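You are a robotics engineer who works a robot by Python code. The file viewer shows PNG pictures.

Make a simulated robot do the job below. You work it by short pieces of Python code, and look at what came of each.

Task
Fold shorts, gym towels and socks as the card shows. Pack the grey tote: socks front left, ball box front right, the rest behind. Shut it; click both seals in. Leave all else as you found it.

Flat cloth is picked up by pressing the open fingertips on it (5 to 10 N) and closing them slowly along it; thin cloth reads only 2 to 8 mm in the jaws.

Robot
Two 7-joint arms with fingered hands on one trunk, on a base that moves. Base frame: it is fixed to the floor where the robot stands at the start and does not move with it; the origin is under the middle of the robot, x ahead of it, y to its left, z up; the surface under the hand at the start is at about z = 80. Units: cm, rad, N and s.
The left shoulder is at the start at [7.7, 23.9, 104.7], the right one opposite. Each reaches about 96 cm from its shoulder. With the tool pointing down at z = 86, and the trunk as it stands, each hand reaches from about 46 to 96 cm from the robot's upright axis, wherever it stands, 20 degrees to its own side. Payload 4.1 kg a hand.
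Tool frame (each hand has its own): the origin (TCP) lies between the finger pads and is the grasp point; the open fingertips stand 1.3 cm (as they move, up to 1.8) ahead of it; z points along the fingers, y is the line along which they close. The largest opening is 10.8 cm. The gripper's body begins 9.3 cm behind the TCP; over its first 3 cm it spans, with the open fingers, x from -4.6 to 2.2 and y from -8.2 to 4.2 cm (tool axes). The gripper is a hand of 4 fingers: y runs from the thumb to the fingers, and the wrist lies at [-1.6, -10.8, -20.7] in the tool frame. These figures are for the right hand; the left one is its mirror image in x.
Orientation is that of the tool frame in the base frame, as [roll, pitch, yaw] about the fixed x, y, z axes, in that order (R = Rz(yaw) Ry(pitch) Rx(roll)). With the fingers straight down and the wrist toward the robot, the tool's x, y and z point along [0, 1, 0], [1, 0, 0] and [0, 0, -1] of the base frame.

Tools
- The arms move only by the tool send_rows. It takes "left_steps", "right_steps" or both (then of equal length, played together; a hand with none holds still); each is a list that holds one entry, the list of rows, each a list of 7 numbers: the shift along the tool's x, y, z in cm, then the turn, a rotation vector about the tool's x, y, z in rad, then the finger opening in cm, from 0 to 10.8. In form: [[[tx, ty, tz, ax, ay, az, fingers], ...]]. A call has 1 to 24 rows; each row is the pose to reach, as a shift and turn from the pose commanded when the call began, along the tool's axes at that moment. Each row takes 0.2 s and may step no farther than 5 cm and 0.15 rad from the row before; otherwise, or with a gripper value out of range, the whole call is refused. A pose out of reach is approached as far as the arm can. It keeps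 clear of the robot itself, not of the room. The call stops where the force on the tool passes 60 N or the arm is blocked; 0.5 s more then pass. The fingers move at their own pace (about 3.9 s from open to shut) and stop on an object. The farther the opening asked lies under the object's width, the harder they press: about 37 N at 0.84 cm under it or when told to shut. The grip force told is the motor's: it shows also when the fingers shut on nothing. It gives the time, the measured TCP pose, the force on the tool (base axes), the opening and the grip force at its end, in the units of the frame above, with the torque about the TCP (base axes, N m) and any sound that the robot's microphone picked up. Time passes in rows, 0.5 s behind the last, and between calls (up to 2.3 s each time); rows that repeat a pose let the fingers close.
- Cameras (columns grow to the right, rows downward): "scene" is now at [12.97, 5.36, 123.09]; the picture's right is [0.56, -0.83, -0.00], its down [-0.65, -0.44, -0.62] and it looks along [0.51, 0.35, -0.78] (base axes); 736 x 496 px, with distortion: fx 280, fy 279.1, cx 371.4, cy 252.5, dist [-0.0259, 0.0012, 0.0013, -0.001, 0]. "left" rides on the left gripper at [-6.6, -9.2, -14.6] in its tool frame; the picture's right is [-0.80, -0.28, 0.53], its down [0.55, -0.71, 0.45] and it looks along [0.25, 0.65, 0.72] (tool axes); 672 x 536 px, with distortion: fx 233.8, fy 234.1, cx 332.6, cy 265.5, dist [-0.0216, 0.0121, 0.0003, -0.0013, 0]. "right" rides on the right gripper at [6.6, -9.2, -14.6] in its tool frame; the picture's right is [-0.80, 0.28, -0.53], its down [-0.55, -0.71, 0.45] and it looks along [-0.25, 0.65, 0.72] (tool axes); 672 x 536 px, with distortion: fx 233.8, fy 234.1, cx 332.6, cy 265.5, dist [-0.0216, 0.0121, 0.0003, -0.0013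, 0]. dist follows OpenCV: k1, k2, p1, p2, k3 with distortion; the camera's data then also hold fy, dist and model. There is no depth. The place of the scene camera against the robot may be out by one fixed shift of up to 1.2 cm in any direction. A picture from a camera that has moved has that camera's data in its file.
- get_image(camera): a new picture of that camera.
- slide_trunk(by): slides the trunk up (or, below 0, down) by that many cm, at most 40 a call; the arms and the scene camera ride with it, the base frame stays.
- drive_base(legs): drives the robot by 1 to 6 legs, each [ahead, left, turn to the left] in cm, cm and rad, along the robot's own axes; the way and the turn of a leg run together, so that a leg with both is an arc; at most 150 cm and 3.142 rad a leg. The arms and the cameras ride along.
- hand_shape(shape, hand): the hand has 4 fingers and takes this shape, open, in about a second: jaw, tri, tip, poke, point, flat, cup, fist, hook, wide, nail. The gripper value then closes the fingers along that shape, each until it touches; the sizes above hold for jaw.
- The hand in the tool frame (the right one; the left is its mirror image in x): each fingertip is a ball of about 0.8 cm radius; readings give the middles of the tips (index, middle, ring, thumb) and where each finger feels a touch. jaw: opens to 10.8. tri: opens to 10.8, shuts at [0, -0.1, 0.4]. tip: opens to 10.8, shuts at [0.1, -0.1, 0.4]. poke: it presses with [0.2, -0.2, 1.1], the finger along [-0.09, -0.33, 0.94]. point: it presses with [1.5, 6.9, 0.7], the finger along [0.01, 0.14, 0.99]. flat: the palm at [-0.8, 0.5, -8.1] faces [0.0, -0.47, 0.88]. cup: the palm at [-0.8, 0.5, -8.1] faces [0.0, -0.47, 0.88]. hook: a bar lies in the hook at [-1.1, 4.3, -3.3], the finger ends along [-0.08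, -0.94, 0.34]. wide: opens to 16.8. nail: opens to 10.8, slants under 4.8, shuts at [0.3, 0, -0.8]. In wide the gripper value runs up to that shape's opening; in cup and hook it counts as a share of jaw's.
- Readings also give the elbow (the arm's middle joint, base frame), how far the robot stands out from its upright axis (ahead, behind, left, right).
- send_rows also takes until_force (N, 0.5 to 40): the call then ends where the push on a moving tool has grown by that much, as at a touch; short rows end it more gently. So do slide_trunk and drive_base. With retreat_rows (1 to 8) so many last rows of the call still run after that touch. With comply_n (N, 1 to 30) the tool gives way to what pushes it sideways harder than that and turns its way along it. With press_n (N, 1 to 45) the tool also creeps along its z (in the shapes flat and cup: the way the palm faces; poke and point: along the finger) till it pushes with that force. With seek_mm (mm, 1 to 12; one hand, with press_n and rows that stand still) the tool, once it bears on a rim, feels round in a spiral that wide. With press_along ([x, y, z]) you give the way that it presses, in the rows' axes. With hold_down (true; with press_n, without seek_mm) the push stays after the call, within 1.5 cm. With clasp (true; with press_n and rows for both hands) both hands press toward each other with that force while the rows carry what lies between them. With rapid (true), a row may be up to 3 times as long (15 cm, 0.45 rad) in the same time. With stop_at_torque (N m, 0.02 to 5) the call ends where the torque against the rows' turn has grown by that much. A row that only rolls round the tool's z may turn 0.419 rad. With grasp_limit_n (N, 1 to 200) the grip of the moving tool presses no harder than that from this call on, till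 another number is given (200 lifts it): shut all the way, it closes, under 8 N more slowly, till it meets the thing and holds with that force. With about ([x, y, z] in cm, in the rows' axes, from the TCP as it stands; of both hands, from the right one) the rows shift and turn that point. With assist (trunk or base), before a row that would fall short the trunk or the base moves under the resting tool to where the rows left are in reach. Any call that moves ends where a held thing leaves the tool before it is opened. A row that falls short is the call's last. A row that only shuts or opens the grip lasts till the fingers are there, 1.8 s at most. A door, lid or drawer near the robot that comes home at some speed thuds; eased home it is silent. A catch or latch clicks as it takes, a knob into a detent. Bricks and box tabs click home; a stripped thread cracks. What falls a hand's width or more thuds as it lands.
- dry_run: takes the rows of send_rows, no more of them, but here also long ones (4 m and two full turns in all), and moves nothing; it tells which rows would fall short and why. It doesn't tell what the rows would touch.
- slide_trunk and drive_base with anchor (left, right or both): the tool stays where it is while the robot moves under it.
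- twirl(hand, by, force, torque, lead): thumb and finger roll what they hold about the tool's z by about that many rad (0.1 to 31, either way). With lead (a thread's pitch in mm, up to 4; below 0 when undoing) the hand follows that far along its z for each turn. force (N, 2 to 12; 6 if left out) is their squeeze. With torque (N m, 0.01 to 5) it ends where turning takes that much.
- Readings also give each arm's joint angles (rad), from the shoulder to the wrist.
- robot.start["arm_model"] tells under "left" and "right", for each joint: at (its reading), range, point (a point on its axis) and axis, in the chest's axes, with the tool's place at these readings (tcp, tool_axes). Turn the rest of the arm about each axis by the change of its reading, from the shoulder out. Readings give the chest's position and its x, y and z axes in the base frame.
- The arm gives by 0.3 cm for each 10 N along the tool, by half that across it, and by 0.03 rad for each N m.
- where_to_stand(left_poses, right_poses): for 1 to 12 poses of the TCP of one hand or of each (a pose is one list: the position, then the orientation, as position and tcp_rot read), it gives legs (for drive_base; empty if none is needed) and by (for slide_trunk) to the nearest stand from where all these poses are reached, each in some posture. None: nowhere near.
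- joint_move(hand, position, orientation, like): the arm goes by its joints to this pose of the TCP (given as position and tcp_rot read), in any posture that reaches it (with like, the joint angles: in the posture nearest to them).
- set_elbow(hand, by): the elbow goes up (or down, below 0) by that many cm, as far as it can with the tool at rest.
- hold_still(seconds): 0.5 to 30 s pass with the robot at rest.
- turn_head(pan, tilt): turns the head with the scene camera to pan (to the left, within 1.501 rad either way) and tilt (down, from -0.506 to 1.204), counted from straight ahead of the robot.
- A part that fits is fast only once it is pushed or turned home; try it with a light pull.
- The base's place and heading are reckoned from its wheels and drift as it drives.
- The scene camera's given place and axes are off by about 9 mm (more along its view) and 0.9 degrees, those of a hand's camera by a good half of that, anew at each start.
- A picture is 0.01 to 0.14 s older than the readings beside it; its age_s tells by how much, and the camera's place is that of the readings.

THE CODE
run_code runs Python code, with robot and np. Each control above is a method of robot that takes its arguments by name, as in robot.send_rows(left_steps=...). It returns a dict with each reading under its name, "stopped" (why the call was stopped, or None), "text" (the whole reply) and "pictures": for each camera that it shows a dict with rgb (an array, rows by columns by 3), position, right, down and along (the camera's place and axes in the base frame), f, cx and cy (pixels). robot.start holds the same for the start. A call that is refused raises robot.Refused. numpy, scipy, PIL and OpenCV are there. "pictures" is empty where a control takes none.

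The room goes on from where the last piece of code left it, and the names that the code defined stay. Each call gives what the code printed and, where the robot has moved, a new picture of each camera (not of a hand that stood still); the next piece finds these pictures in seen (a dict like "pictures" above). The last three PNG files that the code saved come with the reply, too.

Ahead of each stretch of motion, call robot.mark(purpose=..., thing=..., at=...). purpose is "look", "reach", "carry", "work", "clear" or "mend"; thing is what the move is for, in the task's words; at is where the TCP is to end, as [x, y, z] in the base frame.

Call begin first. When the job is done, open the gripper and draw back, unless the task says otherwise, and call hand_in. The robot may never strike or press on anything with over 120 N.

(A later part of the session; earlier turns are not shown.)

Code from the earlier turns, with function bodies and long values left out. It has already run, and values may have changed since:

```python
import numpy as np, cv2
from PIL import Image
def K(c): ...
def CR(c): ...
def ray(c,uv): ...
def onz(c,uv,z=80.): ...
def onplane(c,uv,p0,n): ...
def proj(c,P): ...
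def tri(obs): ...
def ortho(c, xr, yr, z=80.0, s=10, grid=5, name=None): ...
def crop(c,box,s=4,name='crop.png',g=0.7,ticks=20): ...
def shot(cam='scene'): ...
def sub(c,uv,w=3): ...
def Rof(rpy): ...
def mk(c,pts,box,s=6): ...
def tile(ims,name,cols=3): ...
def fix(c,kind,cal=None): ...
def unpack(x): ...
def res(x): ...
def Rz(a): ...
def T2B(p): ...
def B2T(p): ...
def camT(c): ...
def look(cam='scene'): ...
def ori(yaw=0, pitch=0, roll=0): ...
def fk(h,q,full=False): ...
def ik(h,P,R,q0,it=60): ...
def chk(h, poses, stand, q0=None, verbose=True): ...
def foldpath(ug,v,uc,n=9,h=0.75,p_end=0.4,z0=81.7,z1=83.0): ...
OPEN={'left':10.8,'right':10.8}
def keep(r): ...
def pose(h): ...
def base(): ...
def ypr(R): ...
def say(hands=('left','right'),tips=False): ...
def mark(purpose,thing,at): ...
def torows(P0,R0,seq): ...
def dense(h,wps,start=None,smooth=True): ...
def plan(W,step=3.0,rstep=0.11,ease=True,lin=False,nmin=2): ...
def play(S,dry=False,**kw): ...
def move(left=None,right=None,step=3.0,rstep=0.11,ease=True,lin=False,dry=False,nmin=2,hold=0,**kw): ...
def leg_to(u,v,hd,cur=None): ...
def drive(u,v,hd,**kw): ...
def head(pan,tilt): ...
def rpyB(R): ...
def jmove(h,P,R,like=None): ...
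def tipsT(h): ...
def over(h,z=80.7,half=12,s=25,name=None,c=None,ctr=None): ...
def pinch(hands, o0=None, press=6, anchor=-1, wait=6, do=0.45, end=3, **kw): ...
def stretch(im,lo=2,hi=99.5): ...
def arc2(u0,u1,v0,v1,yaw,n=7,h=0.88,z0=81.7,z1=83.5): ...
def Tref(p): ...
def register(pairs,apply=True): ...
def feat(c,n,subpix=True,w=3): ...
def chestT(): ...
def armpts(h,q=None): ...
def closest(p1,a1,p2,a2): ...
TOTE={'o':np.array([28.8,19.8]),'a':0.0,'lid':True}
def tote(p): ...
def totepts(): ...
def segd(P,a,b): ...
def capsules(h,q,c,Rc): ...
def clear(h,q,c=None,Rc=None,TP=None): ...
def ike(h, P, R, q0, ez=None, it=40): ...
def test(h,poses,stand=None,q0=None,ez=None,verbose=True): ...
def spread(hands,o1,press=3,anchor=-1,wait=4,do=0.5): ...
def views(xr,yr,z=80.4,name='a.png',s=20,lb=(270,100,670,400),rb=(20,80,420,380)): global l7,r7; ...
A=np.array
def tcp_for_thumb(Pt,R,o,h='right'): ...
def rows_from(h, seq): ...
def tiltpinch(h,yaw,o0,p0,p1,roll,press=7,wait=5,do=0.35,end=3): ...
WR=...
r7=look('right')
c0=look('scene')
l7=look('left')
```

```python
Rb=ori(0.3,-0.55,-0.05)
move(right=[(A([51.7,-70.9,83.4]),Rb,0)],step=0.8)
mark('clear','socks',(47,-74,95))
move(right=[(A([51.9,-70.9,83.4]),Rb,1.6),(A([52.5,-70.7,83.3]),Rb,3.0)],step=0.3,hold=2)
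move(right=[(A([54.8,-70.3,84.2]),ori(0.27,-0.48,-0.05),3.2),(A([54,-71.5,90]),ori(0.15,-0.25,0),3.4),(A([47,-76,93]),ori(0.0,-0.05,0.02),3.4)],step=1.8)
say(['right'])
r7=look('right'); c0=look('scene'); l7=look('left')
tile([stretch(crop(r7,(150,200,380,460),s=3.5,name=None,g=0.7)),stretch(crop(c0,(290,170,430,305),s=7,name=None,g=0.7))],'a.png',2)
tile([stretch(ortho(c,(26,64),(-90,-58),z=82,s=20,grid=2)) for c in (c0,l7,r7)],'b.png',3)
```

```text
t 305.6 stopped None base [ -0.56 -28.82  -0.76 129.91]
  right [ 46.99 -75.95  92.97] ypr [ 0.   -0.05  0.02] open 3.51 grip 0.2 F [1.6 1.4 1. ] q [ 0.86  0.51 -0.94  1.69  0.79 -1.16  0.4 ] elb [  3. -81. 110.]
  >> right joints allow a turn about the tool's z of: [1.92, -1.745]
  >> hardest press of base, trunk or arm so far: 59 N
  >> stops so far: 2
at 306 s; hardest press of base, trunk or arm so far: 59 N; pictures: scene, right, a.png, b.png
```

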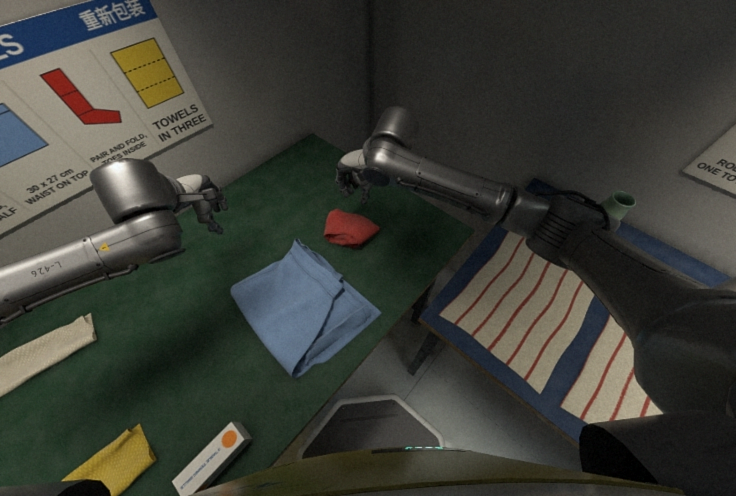

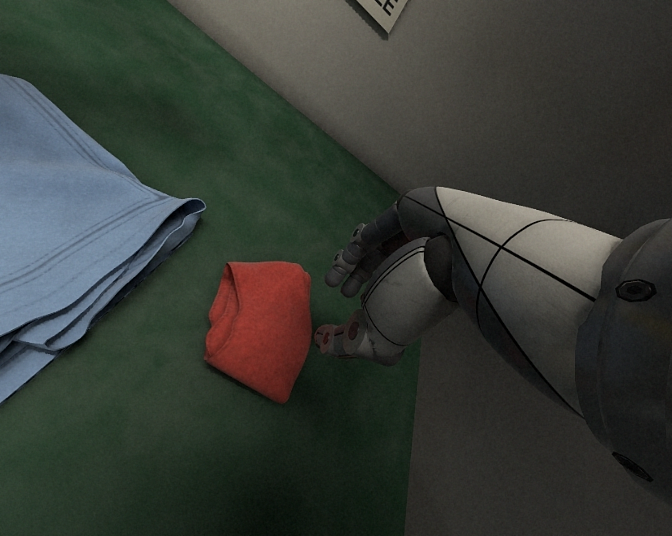

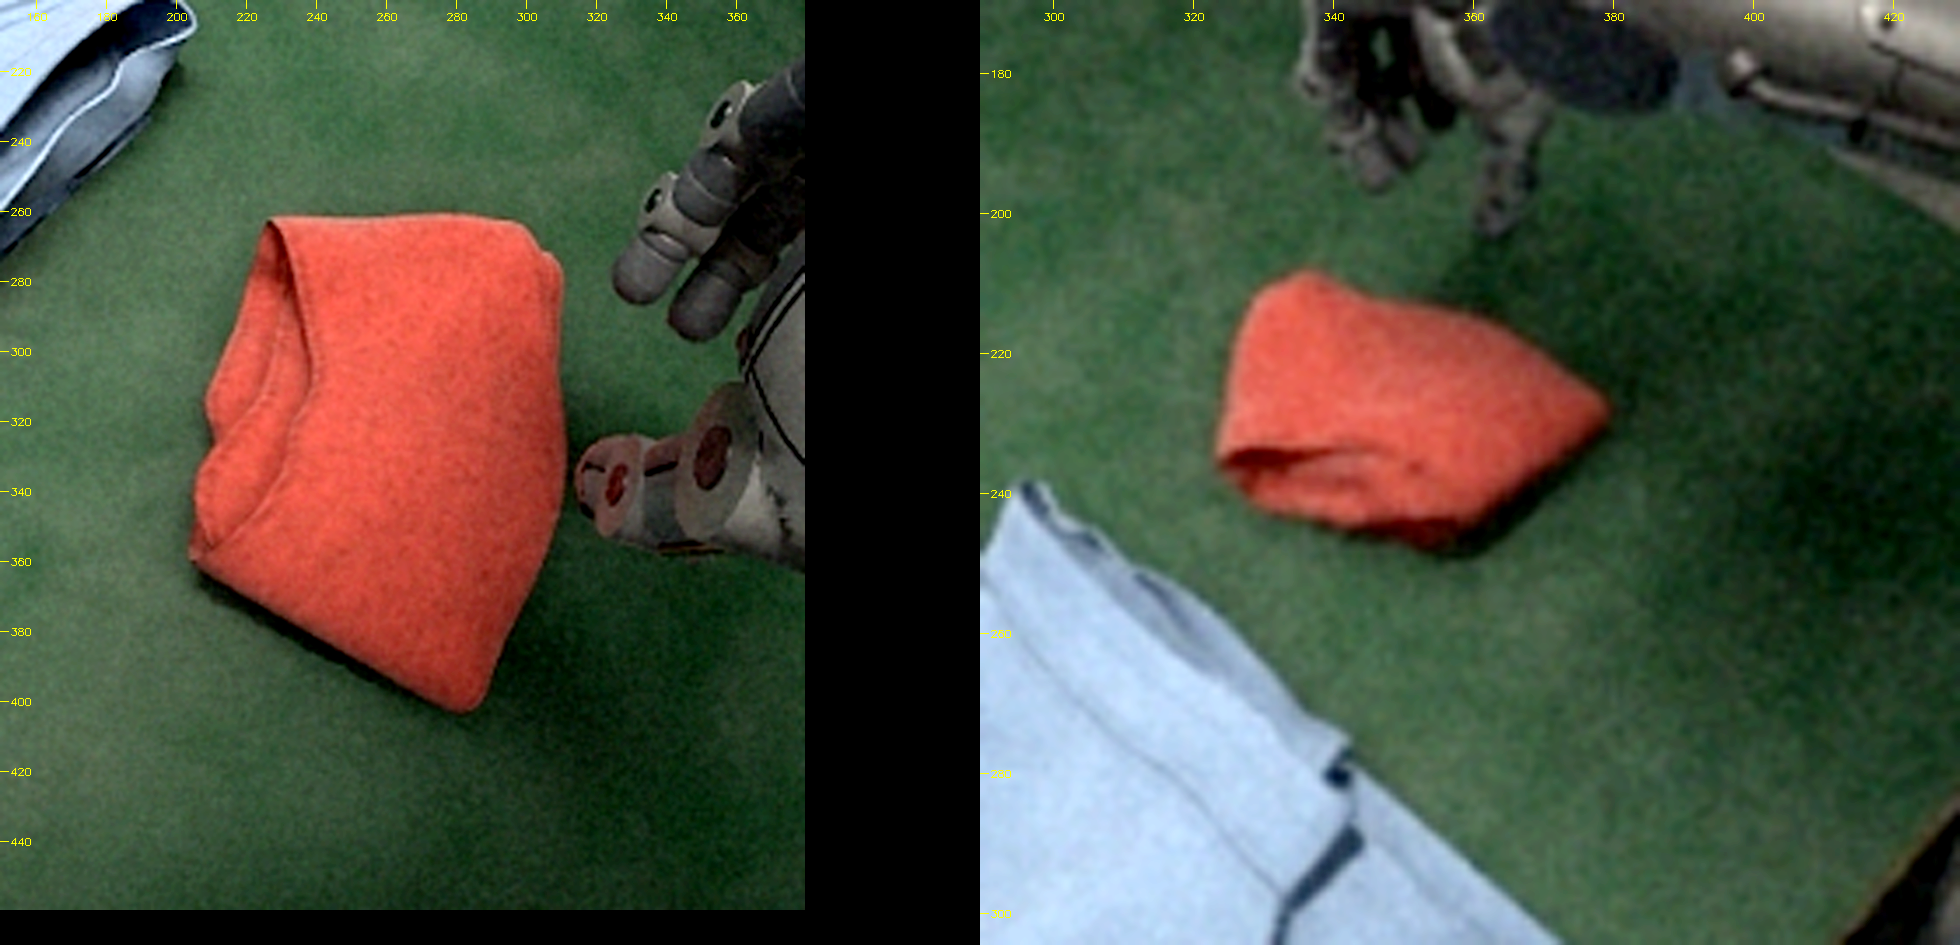

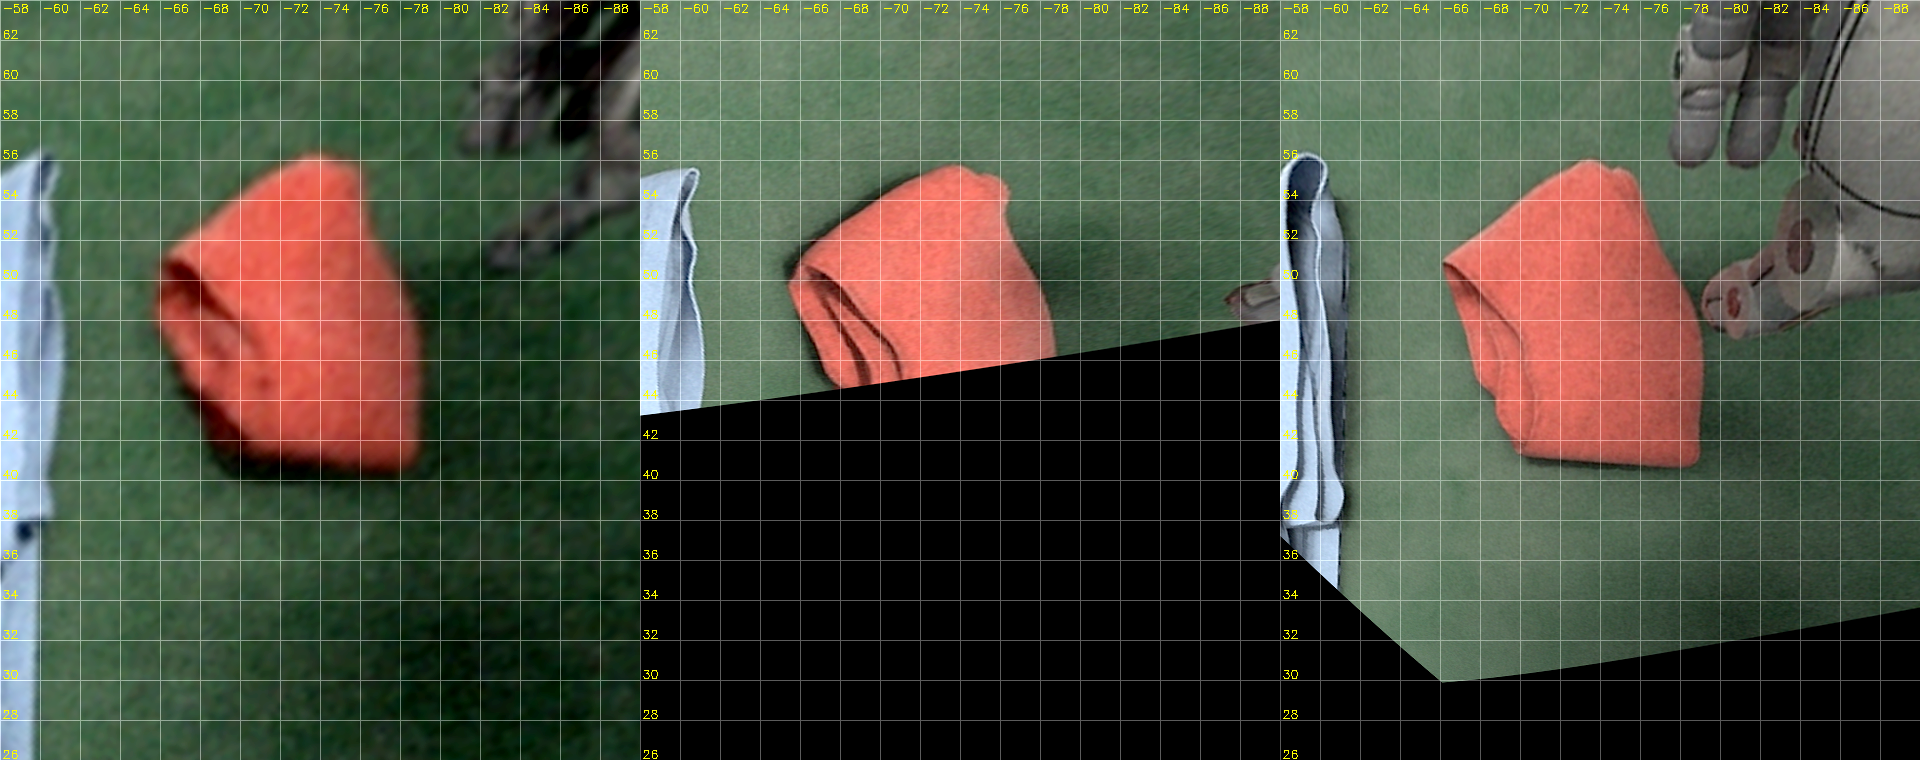

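```python
print(TOTE)
for stand in [(-20,15,0.2,130),(-22,12,0.3,134),(-24,14,0.2,136)]:
    print(stand)
    test('right',[(A([42,12,108]),ori(0.3,0.1)),(A([38.3,46,108]),ori(1.3,0.1)),(A([38.3,47,95]),ori(1.45,0.1)),(A([38.3,40.5,85]),ori(1.5,0.1)),(A([38.3,41,102]),ori(1.2,0.0)),
      (A([32,-10,100]),ori(0.2,0.0)),(A([29.5,-17,82.5]),ori(0,-0.1)),(A([33,10,103]),ori(0,-0.1)),(A([38.5,27.5,100]),ori(0,-0.15)),(A([38.5,27.5,83]),ori(0,-0.15))],stand=stand)
```

```text
{'o': array([30.55, 19.45]), 'a': 0.018, 'lid': True}
(-20, 15, 0.2, 130)
right [ 42.  12. 108.] err 0.0 margin 0.26 j3 elbow [ 22. -22. 111.] clear palm 18.8 fore 25.5
right [ 38.3  46.  108. ] err 0.0 margin 0.65 j1 elbow [ 28.   1. 118.] clear palm 18.9 fore 21.4
right [38.3 47.  95. ] err 0.0 margin 0.58 j1 elbow [ 26.   2. 113.] clear palm 7.4 fore 13.4
right [38.3 40.5 85. ] err 0.0 margin 0.67 j1 elbow [ 24.  -3. 108.] clear cam 1.8 fore 6.0
right [ 38.3  41.  102. ] err 0.0 margin 0.70 j1 elbow [ 28.  -2. 115.] clear palm 13.8 fore 18.3
right [ 32. -10. 100.] err 0.5 margin 0.01 j3 elbow [  3. -42. 119.] clear palm 23.7 fore 32.5
right [ 29.5 -17.   82.5] err 0.0 margin 0.34 j3 elbow [ -4. -40. 111.] clear palm 6.2 fore 16.5
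right [ 33.  10. 103.] err 0.0 margin 0.01 j5 elbow [ 21. -22. 110.] clear palm 15.2 fore 23.8
right [ 38.5  27.5 100. ] err 0.0 margin 0.13 j5 elbow [ 26.  -6. 111.] clear palm 10.3 fore 16.8
right [38.5 27.5 83. ] err 0.0 margin 0.48 j5 elbow [ 21.  -7. 105.] clear palm 1.3 fore 2.8
(-22, 12, 0.3, 134)
right [ 42.  12. 108.] err 0.0 margin 0.31 j3 elbow [ 21. -23. 113.] clear palm 18.8 fore 26.6
right [ 38.3  46.  108. ] err 0.0 margin 0.69 j1 elbow [ 28.   1. 120.] clear palm 18.9 fore 23.0
right [38.3 47.  95. ] err 0.0 margin 0.61 j1 elbow [ 25.   3. 116.] clear palm 7.4 fore 15.1
right [38.3 40.5 85. ] err 0.0 margin 0.67 j1 elbow [ 23.  -2. 112.] clear cam 1.8 fore 6.3
right [ 38.3  41.  102. ] err 0.0 margin 0.74 j1 elbow [ 27.  -2. 118.] clear palm 13.8 fore 19.6
right [ 32. -10. 100.] err 0.0 margin 0.06 j3 elbow [  5. -43. 122.] clear palm 23.8 fore 32.4
right [ 29.5 -17.   82.5] err 0.0 margin 0.43 j3 elbow [ -2. -41. 114.] clear palm 6.2 fore 16.3
right [ 33.  10. 103.] err 0.0 margin 0.03 j5 elbow [ 19. -21. 109.] clear palm 15.2 fore 23.0
right [ 38.5  27.5 100. ] err 0.0 margin 0.17 j5 elbow [ 23.  -5. 111.] clear palm 10.3 fore 16.9
right [38.5 27.5 83. ] err 0.0 margin 0.55 j5 elbow [ 19.  -6. 106.] clear palm 1.3 fore 2.8
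(-24, 14, 0.2, 136)
right [ 42.  12. 108.] err 0.0 margin 0.45 j3 elbow [ 17. -22. 115.] clear palm 18.8 fore 26.6
right [ 38.3  46.  108. ] err 0.0 margin 0.61 j1 elbow [ 24.   2. 123.] clear palm 18.9 fore 24.7
right [38.3 47.  95. ] err 0.0 margin 0.48 j1 elbow [ 21.   5. 119.] clear palm 7.4 fore 16.1
right [38.3 40.5 85. ] err 0.0 margin 0.53 j1 elbow [ 19.   2. 115.] clear cam 1.8 fore 7.5
right [ 38.3  41.  102. ] err 0.0 margin 0.68 j1 elbow [ 24.  -2. 121.] clear palm 13.8 fore 21.4
right [ 32. -10. 100.] err 0.0 margin 0.20 j3 elbow [  2. -42. 124.] clear palm 23.8 fore 32.5
right [ 29.5 -17.   82.5] err 0.0 margin 0.57 j3 elbow [ -3. -40. 116.] clear palm 6.2 fore 16.4
right [ 33.  10. 103.] err 0.0 margin 0.19 j5 elbow [ 15. -22. 113.] clear palm 15.2 fore 26.0
right [ 38.5  27.5 100. ] err 0.0 margin 0.30 j5 elbow [ 20.  -5. 114.] clear palm 10.3 fore 18.5
right [38.5 27.5 83. ] err 0.0 margin 0.61 j1 elbow [ 16.  -4. 109.] clear palm 1.3 fore 2.8
at 306 s; hardest press of base, trunk or arm so far: 59 N; pictures: none, as the robot has not moved
```

```python
test('left',[(A([70,-37,104]),ori(-0.5,0.1,-0.04))])
R0=ori(-0.03,0.25,0.05)
Pt=A([39.5,-73.9,80.95]); P0=tcp_for_thumb(Pt,R0,5.4); print(P0)
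PL,_=pose('left')
mark('reach','socks',P0)
move(right=[(P0+[0,0,5.5],ori(-0.03,0.2,0.05),5.4),(P0+[0,0,0.8],R0,5.4)],left=[(A([67,-41,102]),ori(-0.53,0.08,-0.04),4.8),(A([70,-37,104]),ori(-0.5,0.1,-0.04),4.8)],step=1.8)
say(tips=True)
r7=look('right')
tile([stretch(crop(r7,(230,200,415,420),s=4,name=None,g=0.7)),stretch(over('right',82,9,50,c=r7))],'a.png',2)
```

```text
left [ 70. -37. 104.] err 0.0 margin 0.25 j3 elbow [ 54.   5. 127.] clear palm 18.0 fore 23.5
[ 42.82 -73.71  82.12]
t 308.3 stopped None base [ -0.56 -28.82  -0.76 129.87]
  left [ 70.07 -37.04 104.02] ypr [-0.5   0.09 -0.04] open 4.71 grip 0.0 F [-1.6 -0.5 -0.6] q [ 0.38  1.51 -0.7   2.27  0.58 -1.07  1.41] elb [ 54.   5. 128.]
    tips [[-0.91, 3.2, 0.38], [0.94, 3.19, 0.37], [2.77, 3.46, 0.06], [0.26, -3.16, 0.3]]
  right [ 42.88 -73.76  82.91] ypr [-0.03  0.25  0.05] open 5.2 grip 0.1 F [0.3 0.4 2.2] q [ 0.48  0.51 -0.92  1.73  0.43 -0.72  0.4 ] elb [ -7. -76. 100.]
    tips [[0.94, 3.48, 0.41], [-0.86, 3.53, 0.52], [-2.71, 3.5, -0.01], [-0.31, -3.51, 0.29]]
  >> left joints allow a turn about the tool's z of: [0.698, -1.745]
  >> right joints allow a turn about the tool's z of: [1.222, -0.524]
  >> hardest press of base, trunk or arm so far: 59 N
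  >> stops so far: 2
at 308 s; hardest press of base, trunk or arm so far: 59 N; pictures: scene, right, left, a.png
```

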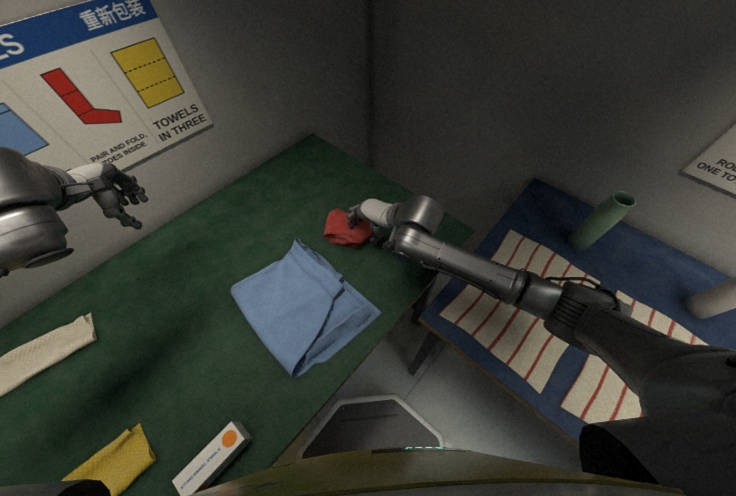

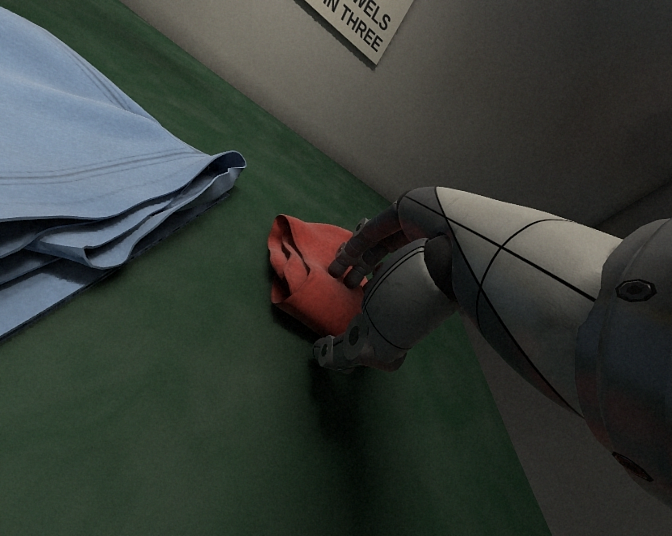

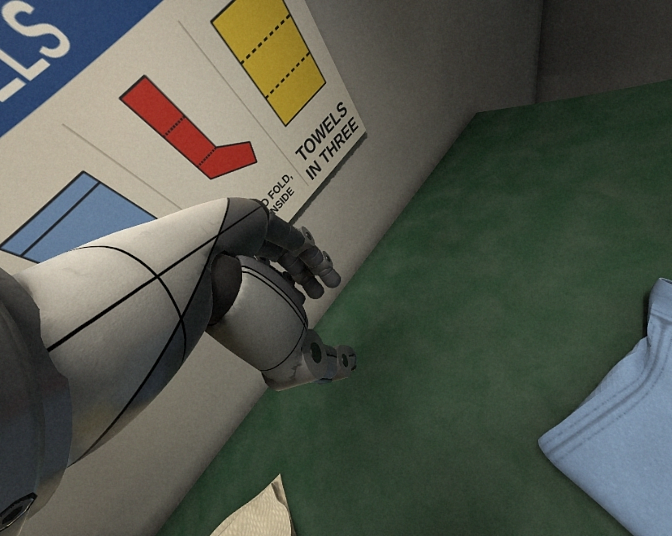

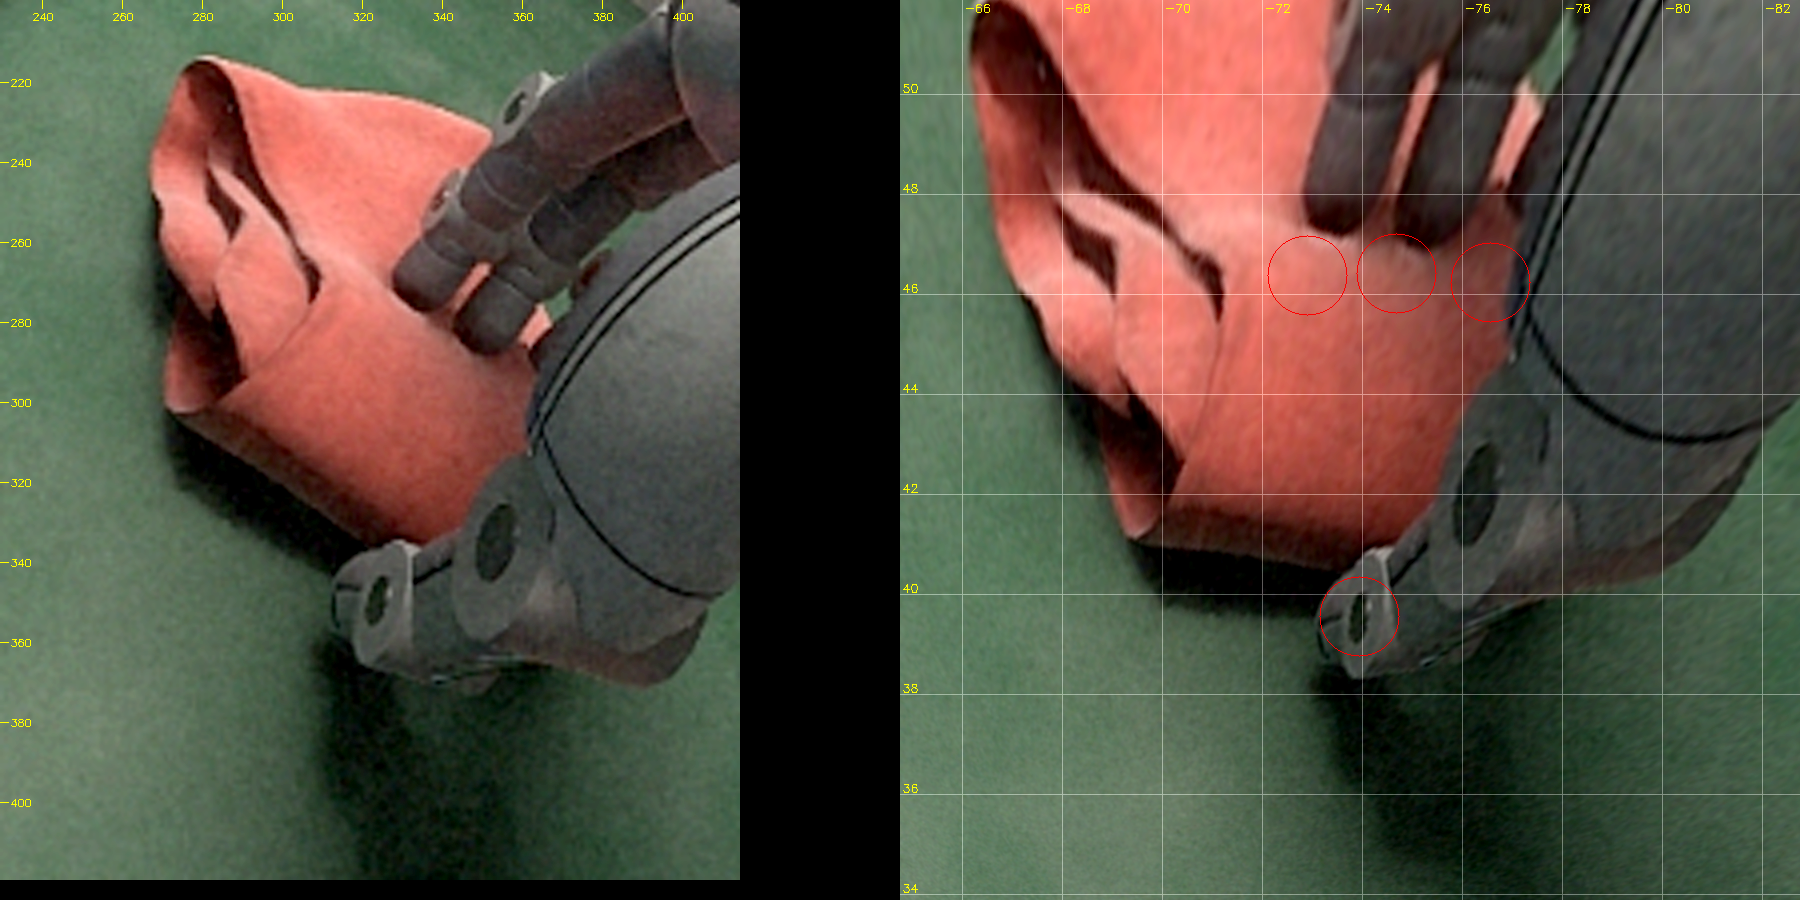

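```python
rows=tiltpinch('right',-0.03,5.4,0.25,0.45,0.05,wait=4,do=0.4,end=3)
mark('work','socks',(41,-73.8,82))
keep(robot.send_rows(right_steps=[rows],press_n=6,grasp_limit_n=18)); OPEN['right']=0.0
say(['right'],tips=True)
PR,_=pose('right')
mark('carry','socks',(42,-72,108))
move(right=[(PR+[2.5,0,5.0],ori(-0.03,0.35,0.04),0),(PR+[5,0.3,14.0],ori(-0.1,0.2,0.02),0)],step=1.6)
say(['right'])
r7=look('right'); c0=look('scene'); l7=look('left')
tile([stretch(crop(r7,(200,200,430,460),s=3.5,name=None,g=0.7)),stretch(crop(c0,(290,150,430,285),s=7,name=None,g=0.7))],'a.png',2)
```

```text
t 312.5 stopped None base [ -0.56 -28.81  -0.76 129.87]
  right [ 40.96 -73.64  81.64] ypr [-0.02  0.46  0.05] open 1.66 grip 18.8 F [0.6 0.5 7.6] q [ 0.32  0.51 -0.85  1.72  0.31 -0.44  0.34] elb [-12. -72.  98.]
    tips [[0.81, 1.65, 0.44], [-0.95, 1.84, 0.39], [-2.71, 1.34, 0.17], [0.22, -0.51, -0.04]]
  >> left_mean force: [-1.39, -0.82, -0.69]
  >> right_mean force: [0.62, 0.71, 7.01]
  >> right joints allow a turn about the tool's z of: [0.873, -5.236]
  >> hardest press of base, trunk or arm so far: 59 N
  >> stops so far: 2
t 315.5 stopped None base [ -0.56 -28.81  -0.76 129.87]
  right [ 45.92 -73.34  95.26] ypr [-0.1   0.2   0.02] open 1.25 grip 17.3 F [-0.5  0.4 -0.6] q [ 0.65  0.48 -0.84  1.9   0.45 -1.1   0.54] elb [ -2. -78. 104.]
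  >> right joints allow a turn about the tool's z of: [1.745, -3.665]
  >> hardest press of base, trunk or arm so far: 59 N
  >> stops so far: 2
at 316 s; hardest press of base, trunk or arm so far: 59 N; pictures: scene, right, a.png
```

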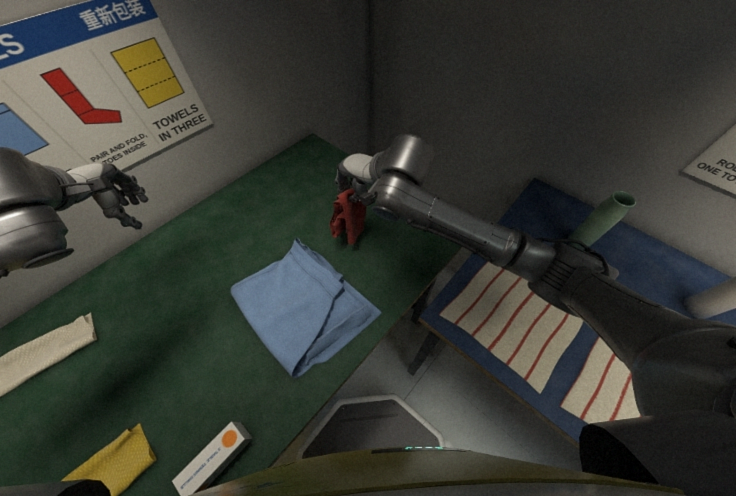

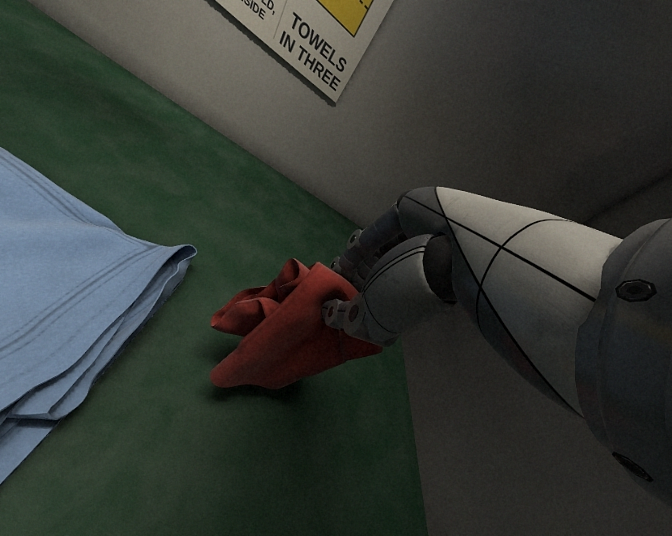

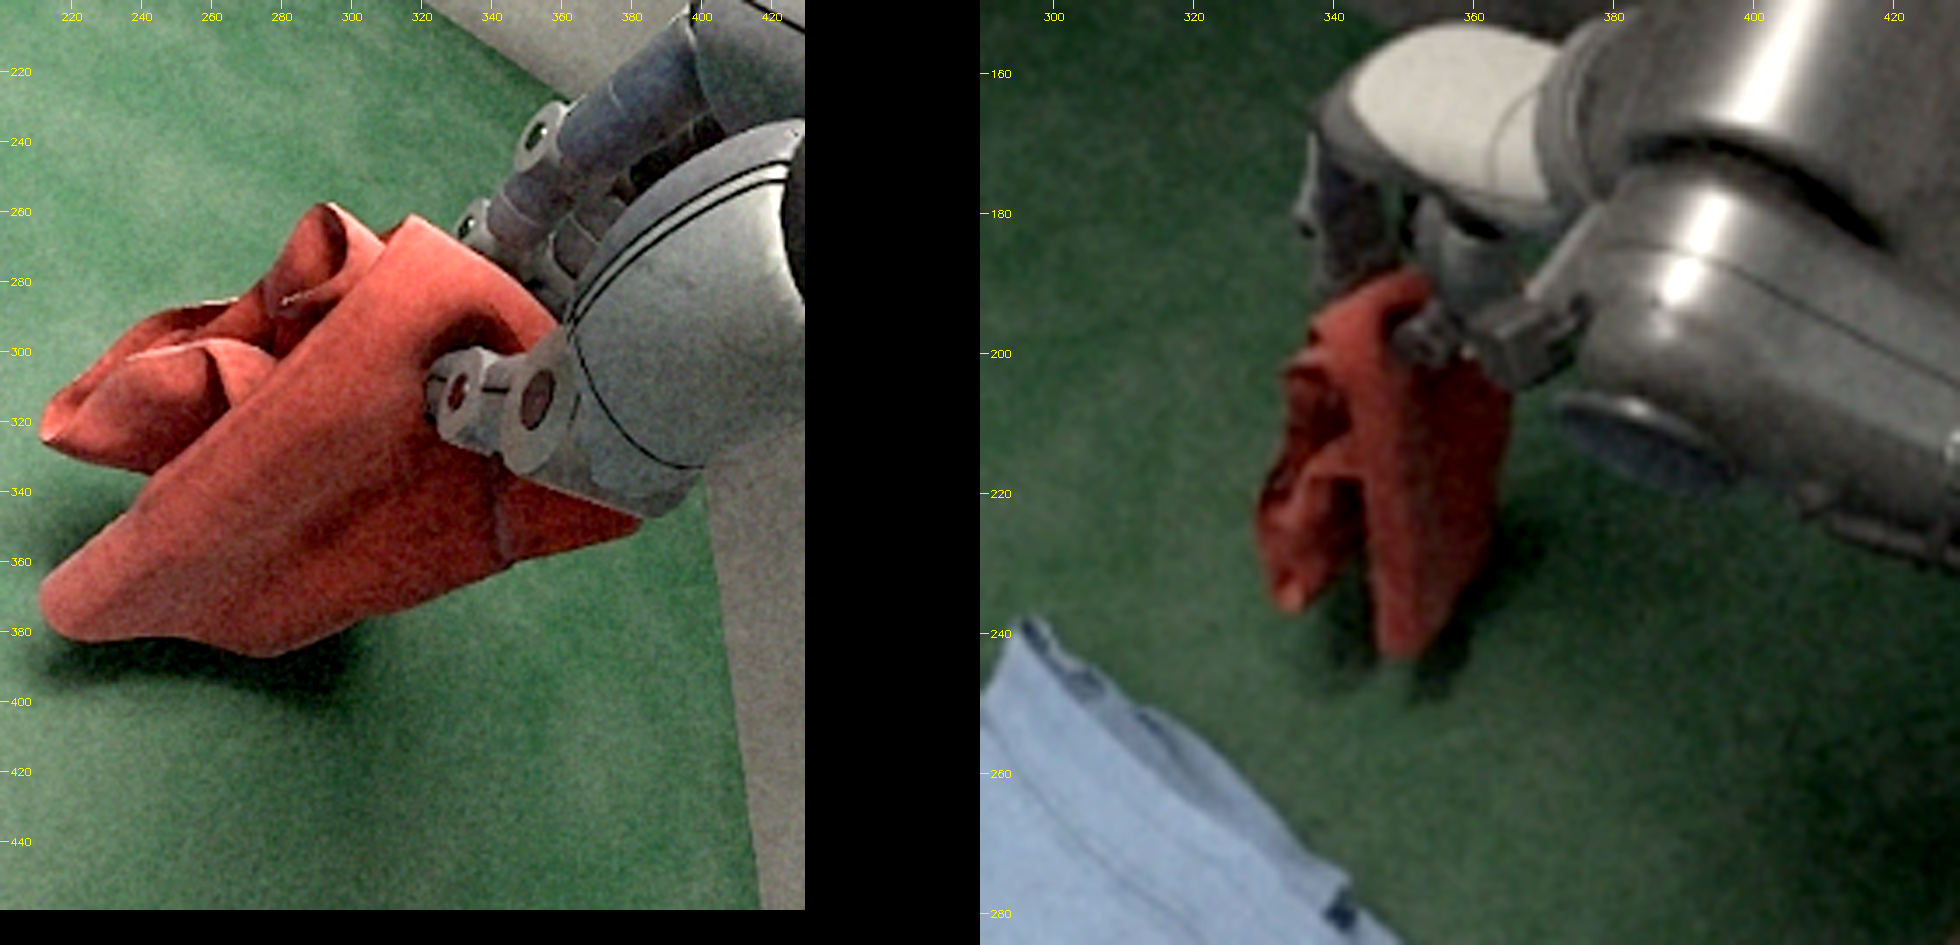

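```python
ims=[look('right')['rgb'].astype(float) for _ in range(4)]
r7=look('right'); r7['rgb']=np.mean(ims,0).astype(np.uint8)
ims=[look('scene')['rgb'].astype(float) for _ in range(6)]
c0=look('scene'); c0['rgb']=np.mean(ims,0).astype(np.uint8)
tile([stretch(crop(r7,(200,245,350,395),s=6,name=None,g=0.6)),stretch(crop(c0,(320,180,375,250),s=13,name=None,g=0.55))],'a.png',2)
```

```text
at 319 s; hardest press of base, trunk or arm so far: 59 N; pictures: a.png
```

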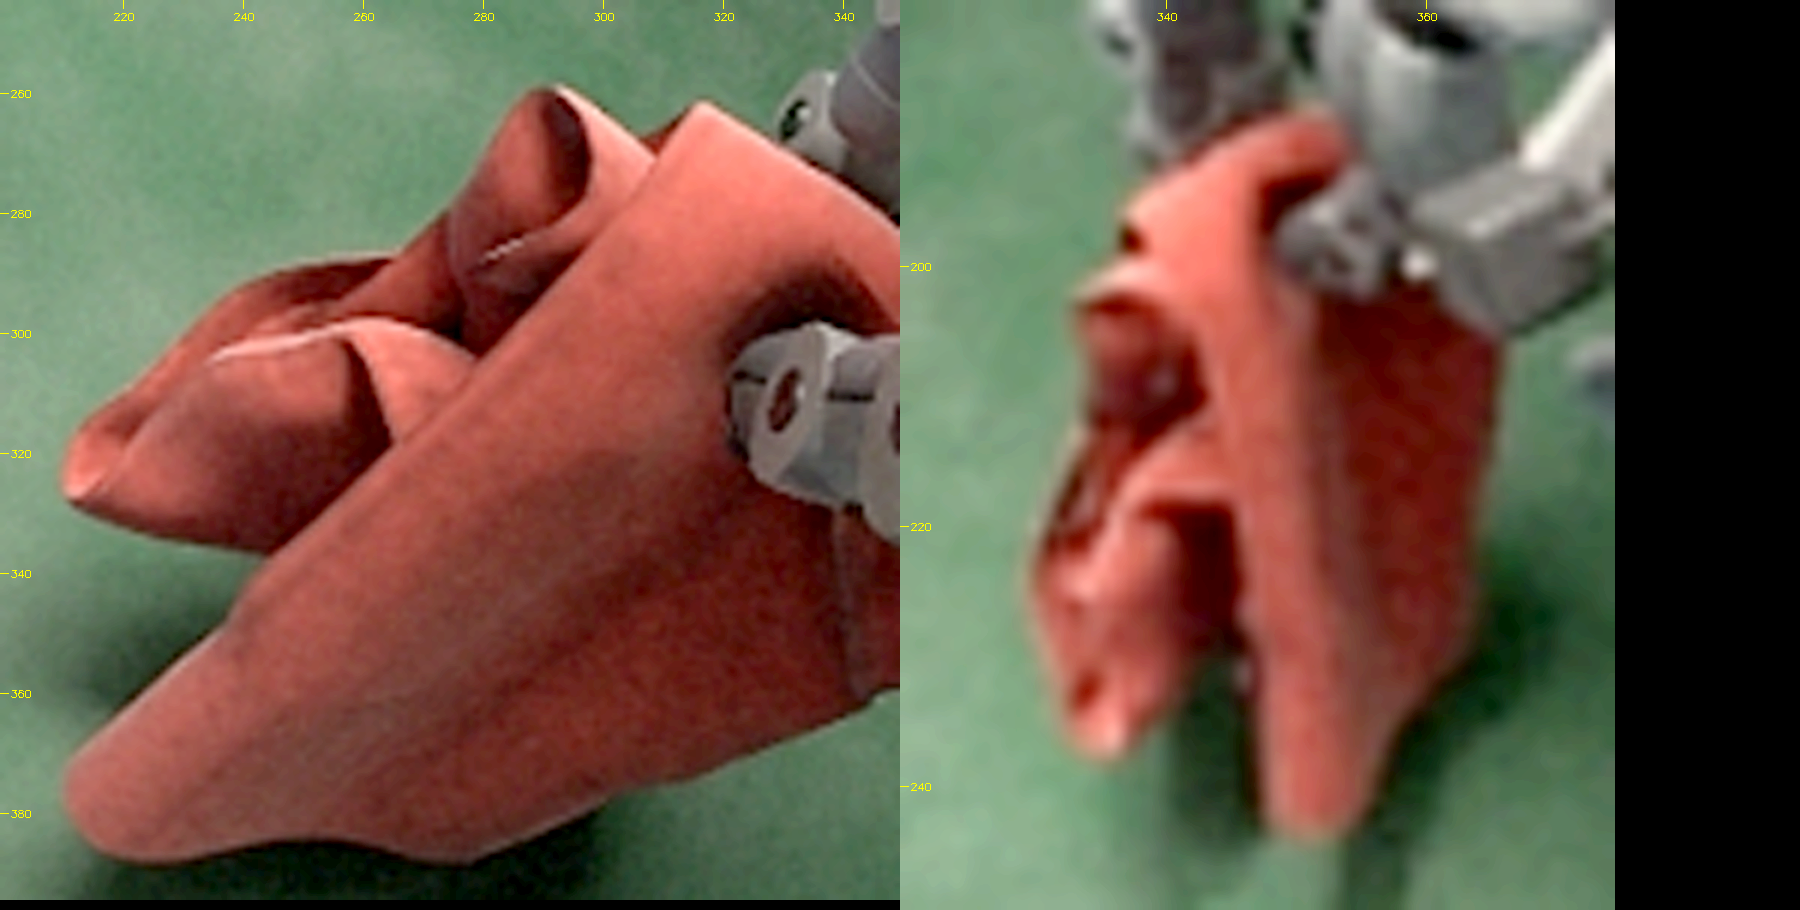

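```python
mark('carry','socks',(38.3,40.5,85))
move(right=[(A([45.5,-73.0,106.0]),ori(0.05,-0.15,0.0),0)],step=2.0)
keep(robot.slide_trunk(by=5))
drive(-25,13,0.2)
say()
head(0.25,1.0)
c0=look('scene'); r7=look('right')
Image.fromarray(c0['rgb']).resize((1472,992)).save('s.png')
tile([stretch(ortho(c,(22,62),(14,62),z=94.9,s=18,grid=2)) for c in (c0,r7)],'b.png',2)
```

```text
t 326.1 stopped None base [-23.46  13.56   0.18 134.95]
  left [ 24.43  64.88 109.08] ypr [ 0.43  0.09 -0.04] open 4.71 grip 0.0 F [-0.2 -2.4 -0.2] q [ 0.38  1.51 -0.7   2.27  0.58 -1.07  1.42] elb [-19.  77. 133.]
  right [ 38.89  23.82 111.02] ypr [ 0.98 -0.15  0.  ] open 0.91 grip 17.7 F [1.7 0.5 0.6] q [ 1.02  0.51 -0.81  1.85  0.97 -1.52  0.46] elb [ 24. -13. 120.]
  >> hardest press of base, trunk or arm so far: 59 N
  >> stops so far: 2
at 328 s; hardest press of base, trunk or arm so far: 59 N; pictures: scene, right, left, s.png, b.png
```

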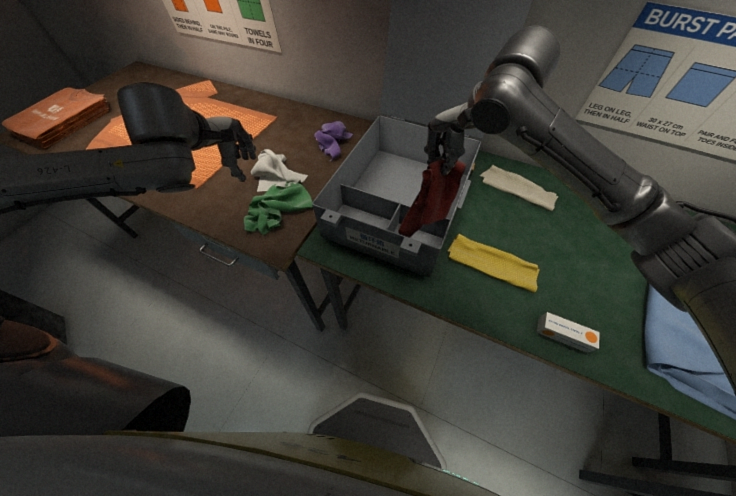

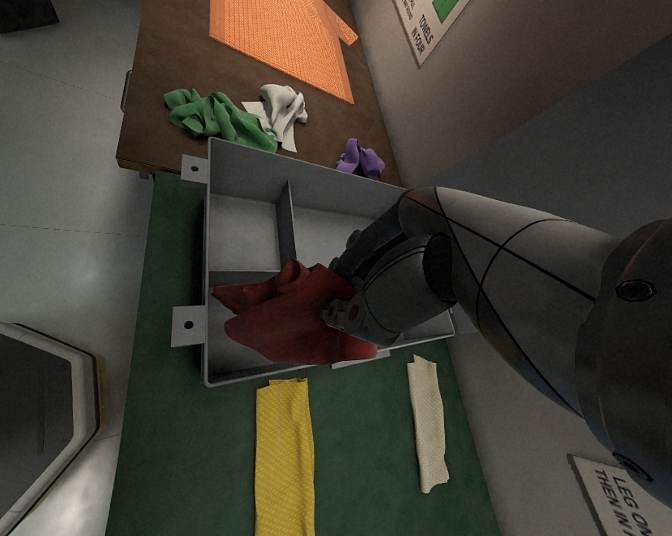

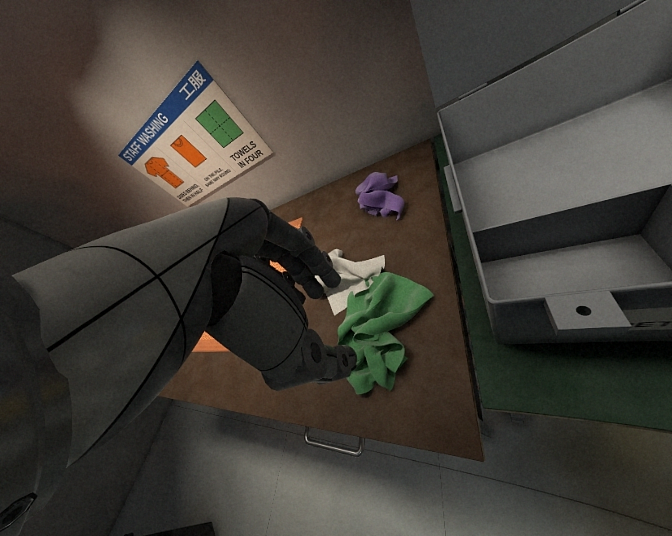

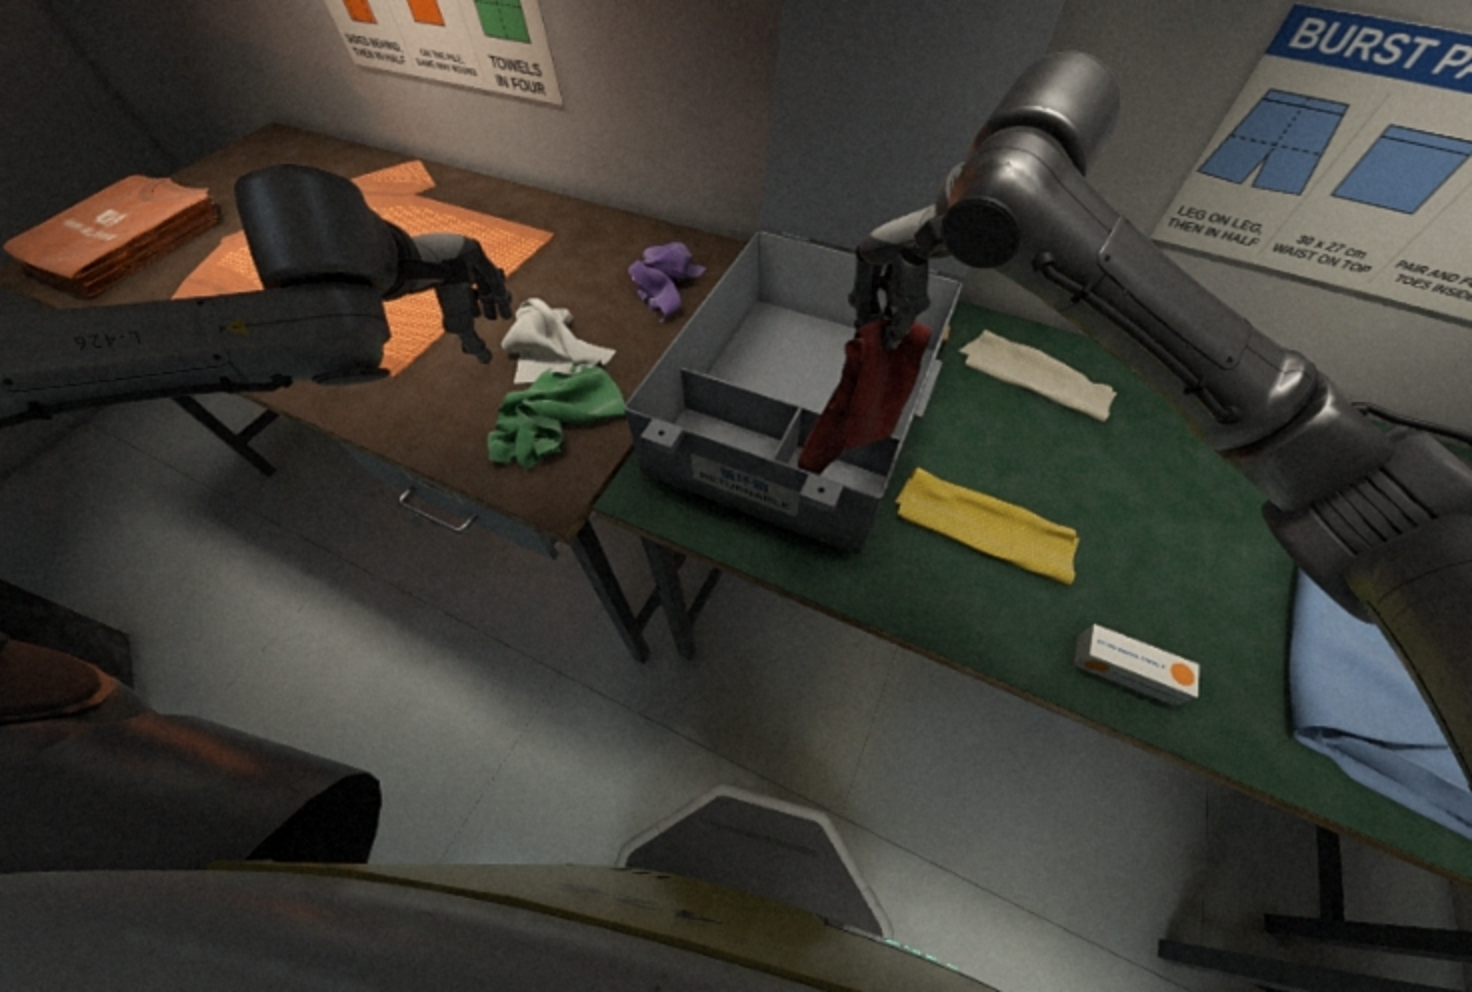

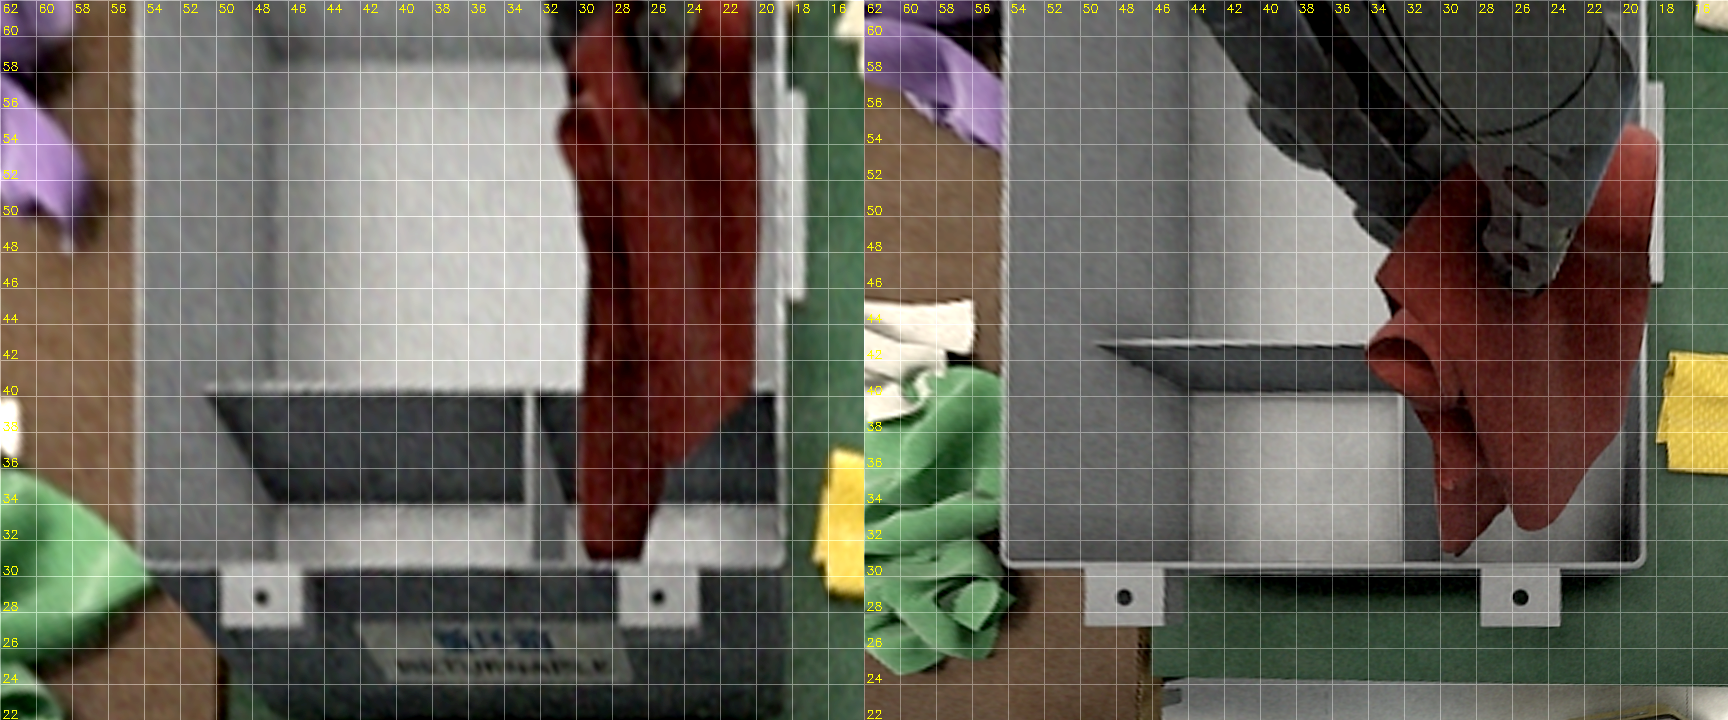

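```python
TOTE['o']=np.array([30.4,18.7]); TOTE['a']=0.0
WS=[(A([37.6,40,110.0]),ori(1.2,-0.1,0),0),(A([37.6,47.5,104.0]),ori(1.28,0.0,0),0),(A([37.6,48.0,95.0]),ori(1.28,0.1,0),0)]
WS2=[(A([37.5,47.0,92.3]),ori(1.28,0.15,0),0),(A([37.3,42.5,89.0]),ori(1.28,0.2,0),0),(A([37.3,40.3,86.3]),ori(1.28,0.2,0),0),(A([37.3,40.6,84.6]),ori(1.28,0.15,0),0)]
test('right',[(w[0],w[1]) for w in WS+WS2])
```

```text
right [ 37.6  40.  110. ] err 0.0 margin 0.60 j1 elbow [ 24.   0. 122.] clear palm 20.5 fore 25.9
right [ 37.6  47.5 104. ] err 0.0 margin 0.43 j1 elbow [ 21.   6. 121.] clear palm 14.0 fore 21.7
right [37.6 48.  95. ] err 0.0 margin 0.40 j1 elbow [ 19.   5. 116.] clear palm 6.2 fore 14.5
right [37.5 47.  92.3] err 0.0 margin 0.42 j1 elbow [ 18.   4. 114.] clear palm 5.4 fore 11.6
right [37.3 42.5 89. ] err 0.0 margin 0.52 j1 elbow [ 17.  -1. 110.] clear palm 3.9 fore 7.7
right [37.3 40.3 86.3] err 0.0 margin 0.55 j1 elbow [ 16.  -3. 109.] clear cam 2.4 fore 5.2
right [37.3 40.6 84.6] err 0.0 margin 0.51 j1 elbow [ 16.  -1. 110.] clear cam 1.3 fore 4.4
at 328 s; hardest press of base, trunk or arm so far: 59 N; pictures: none, as the robot has not moved
```

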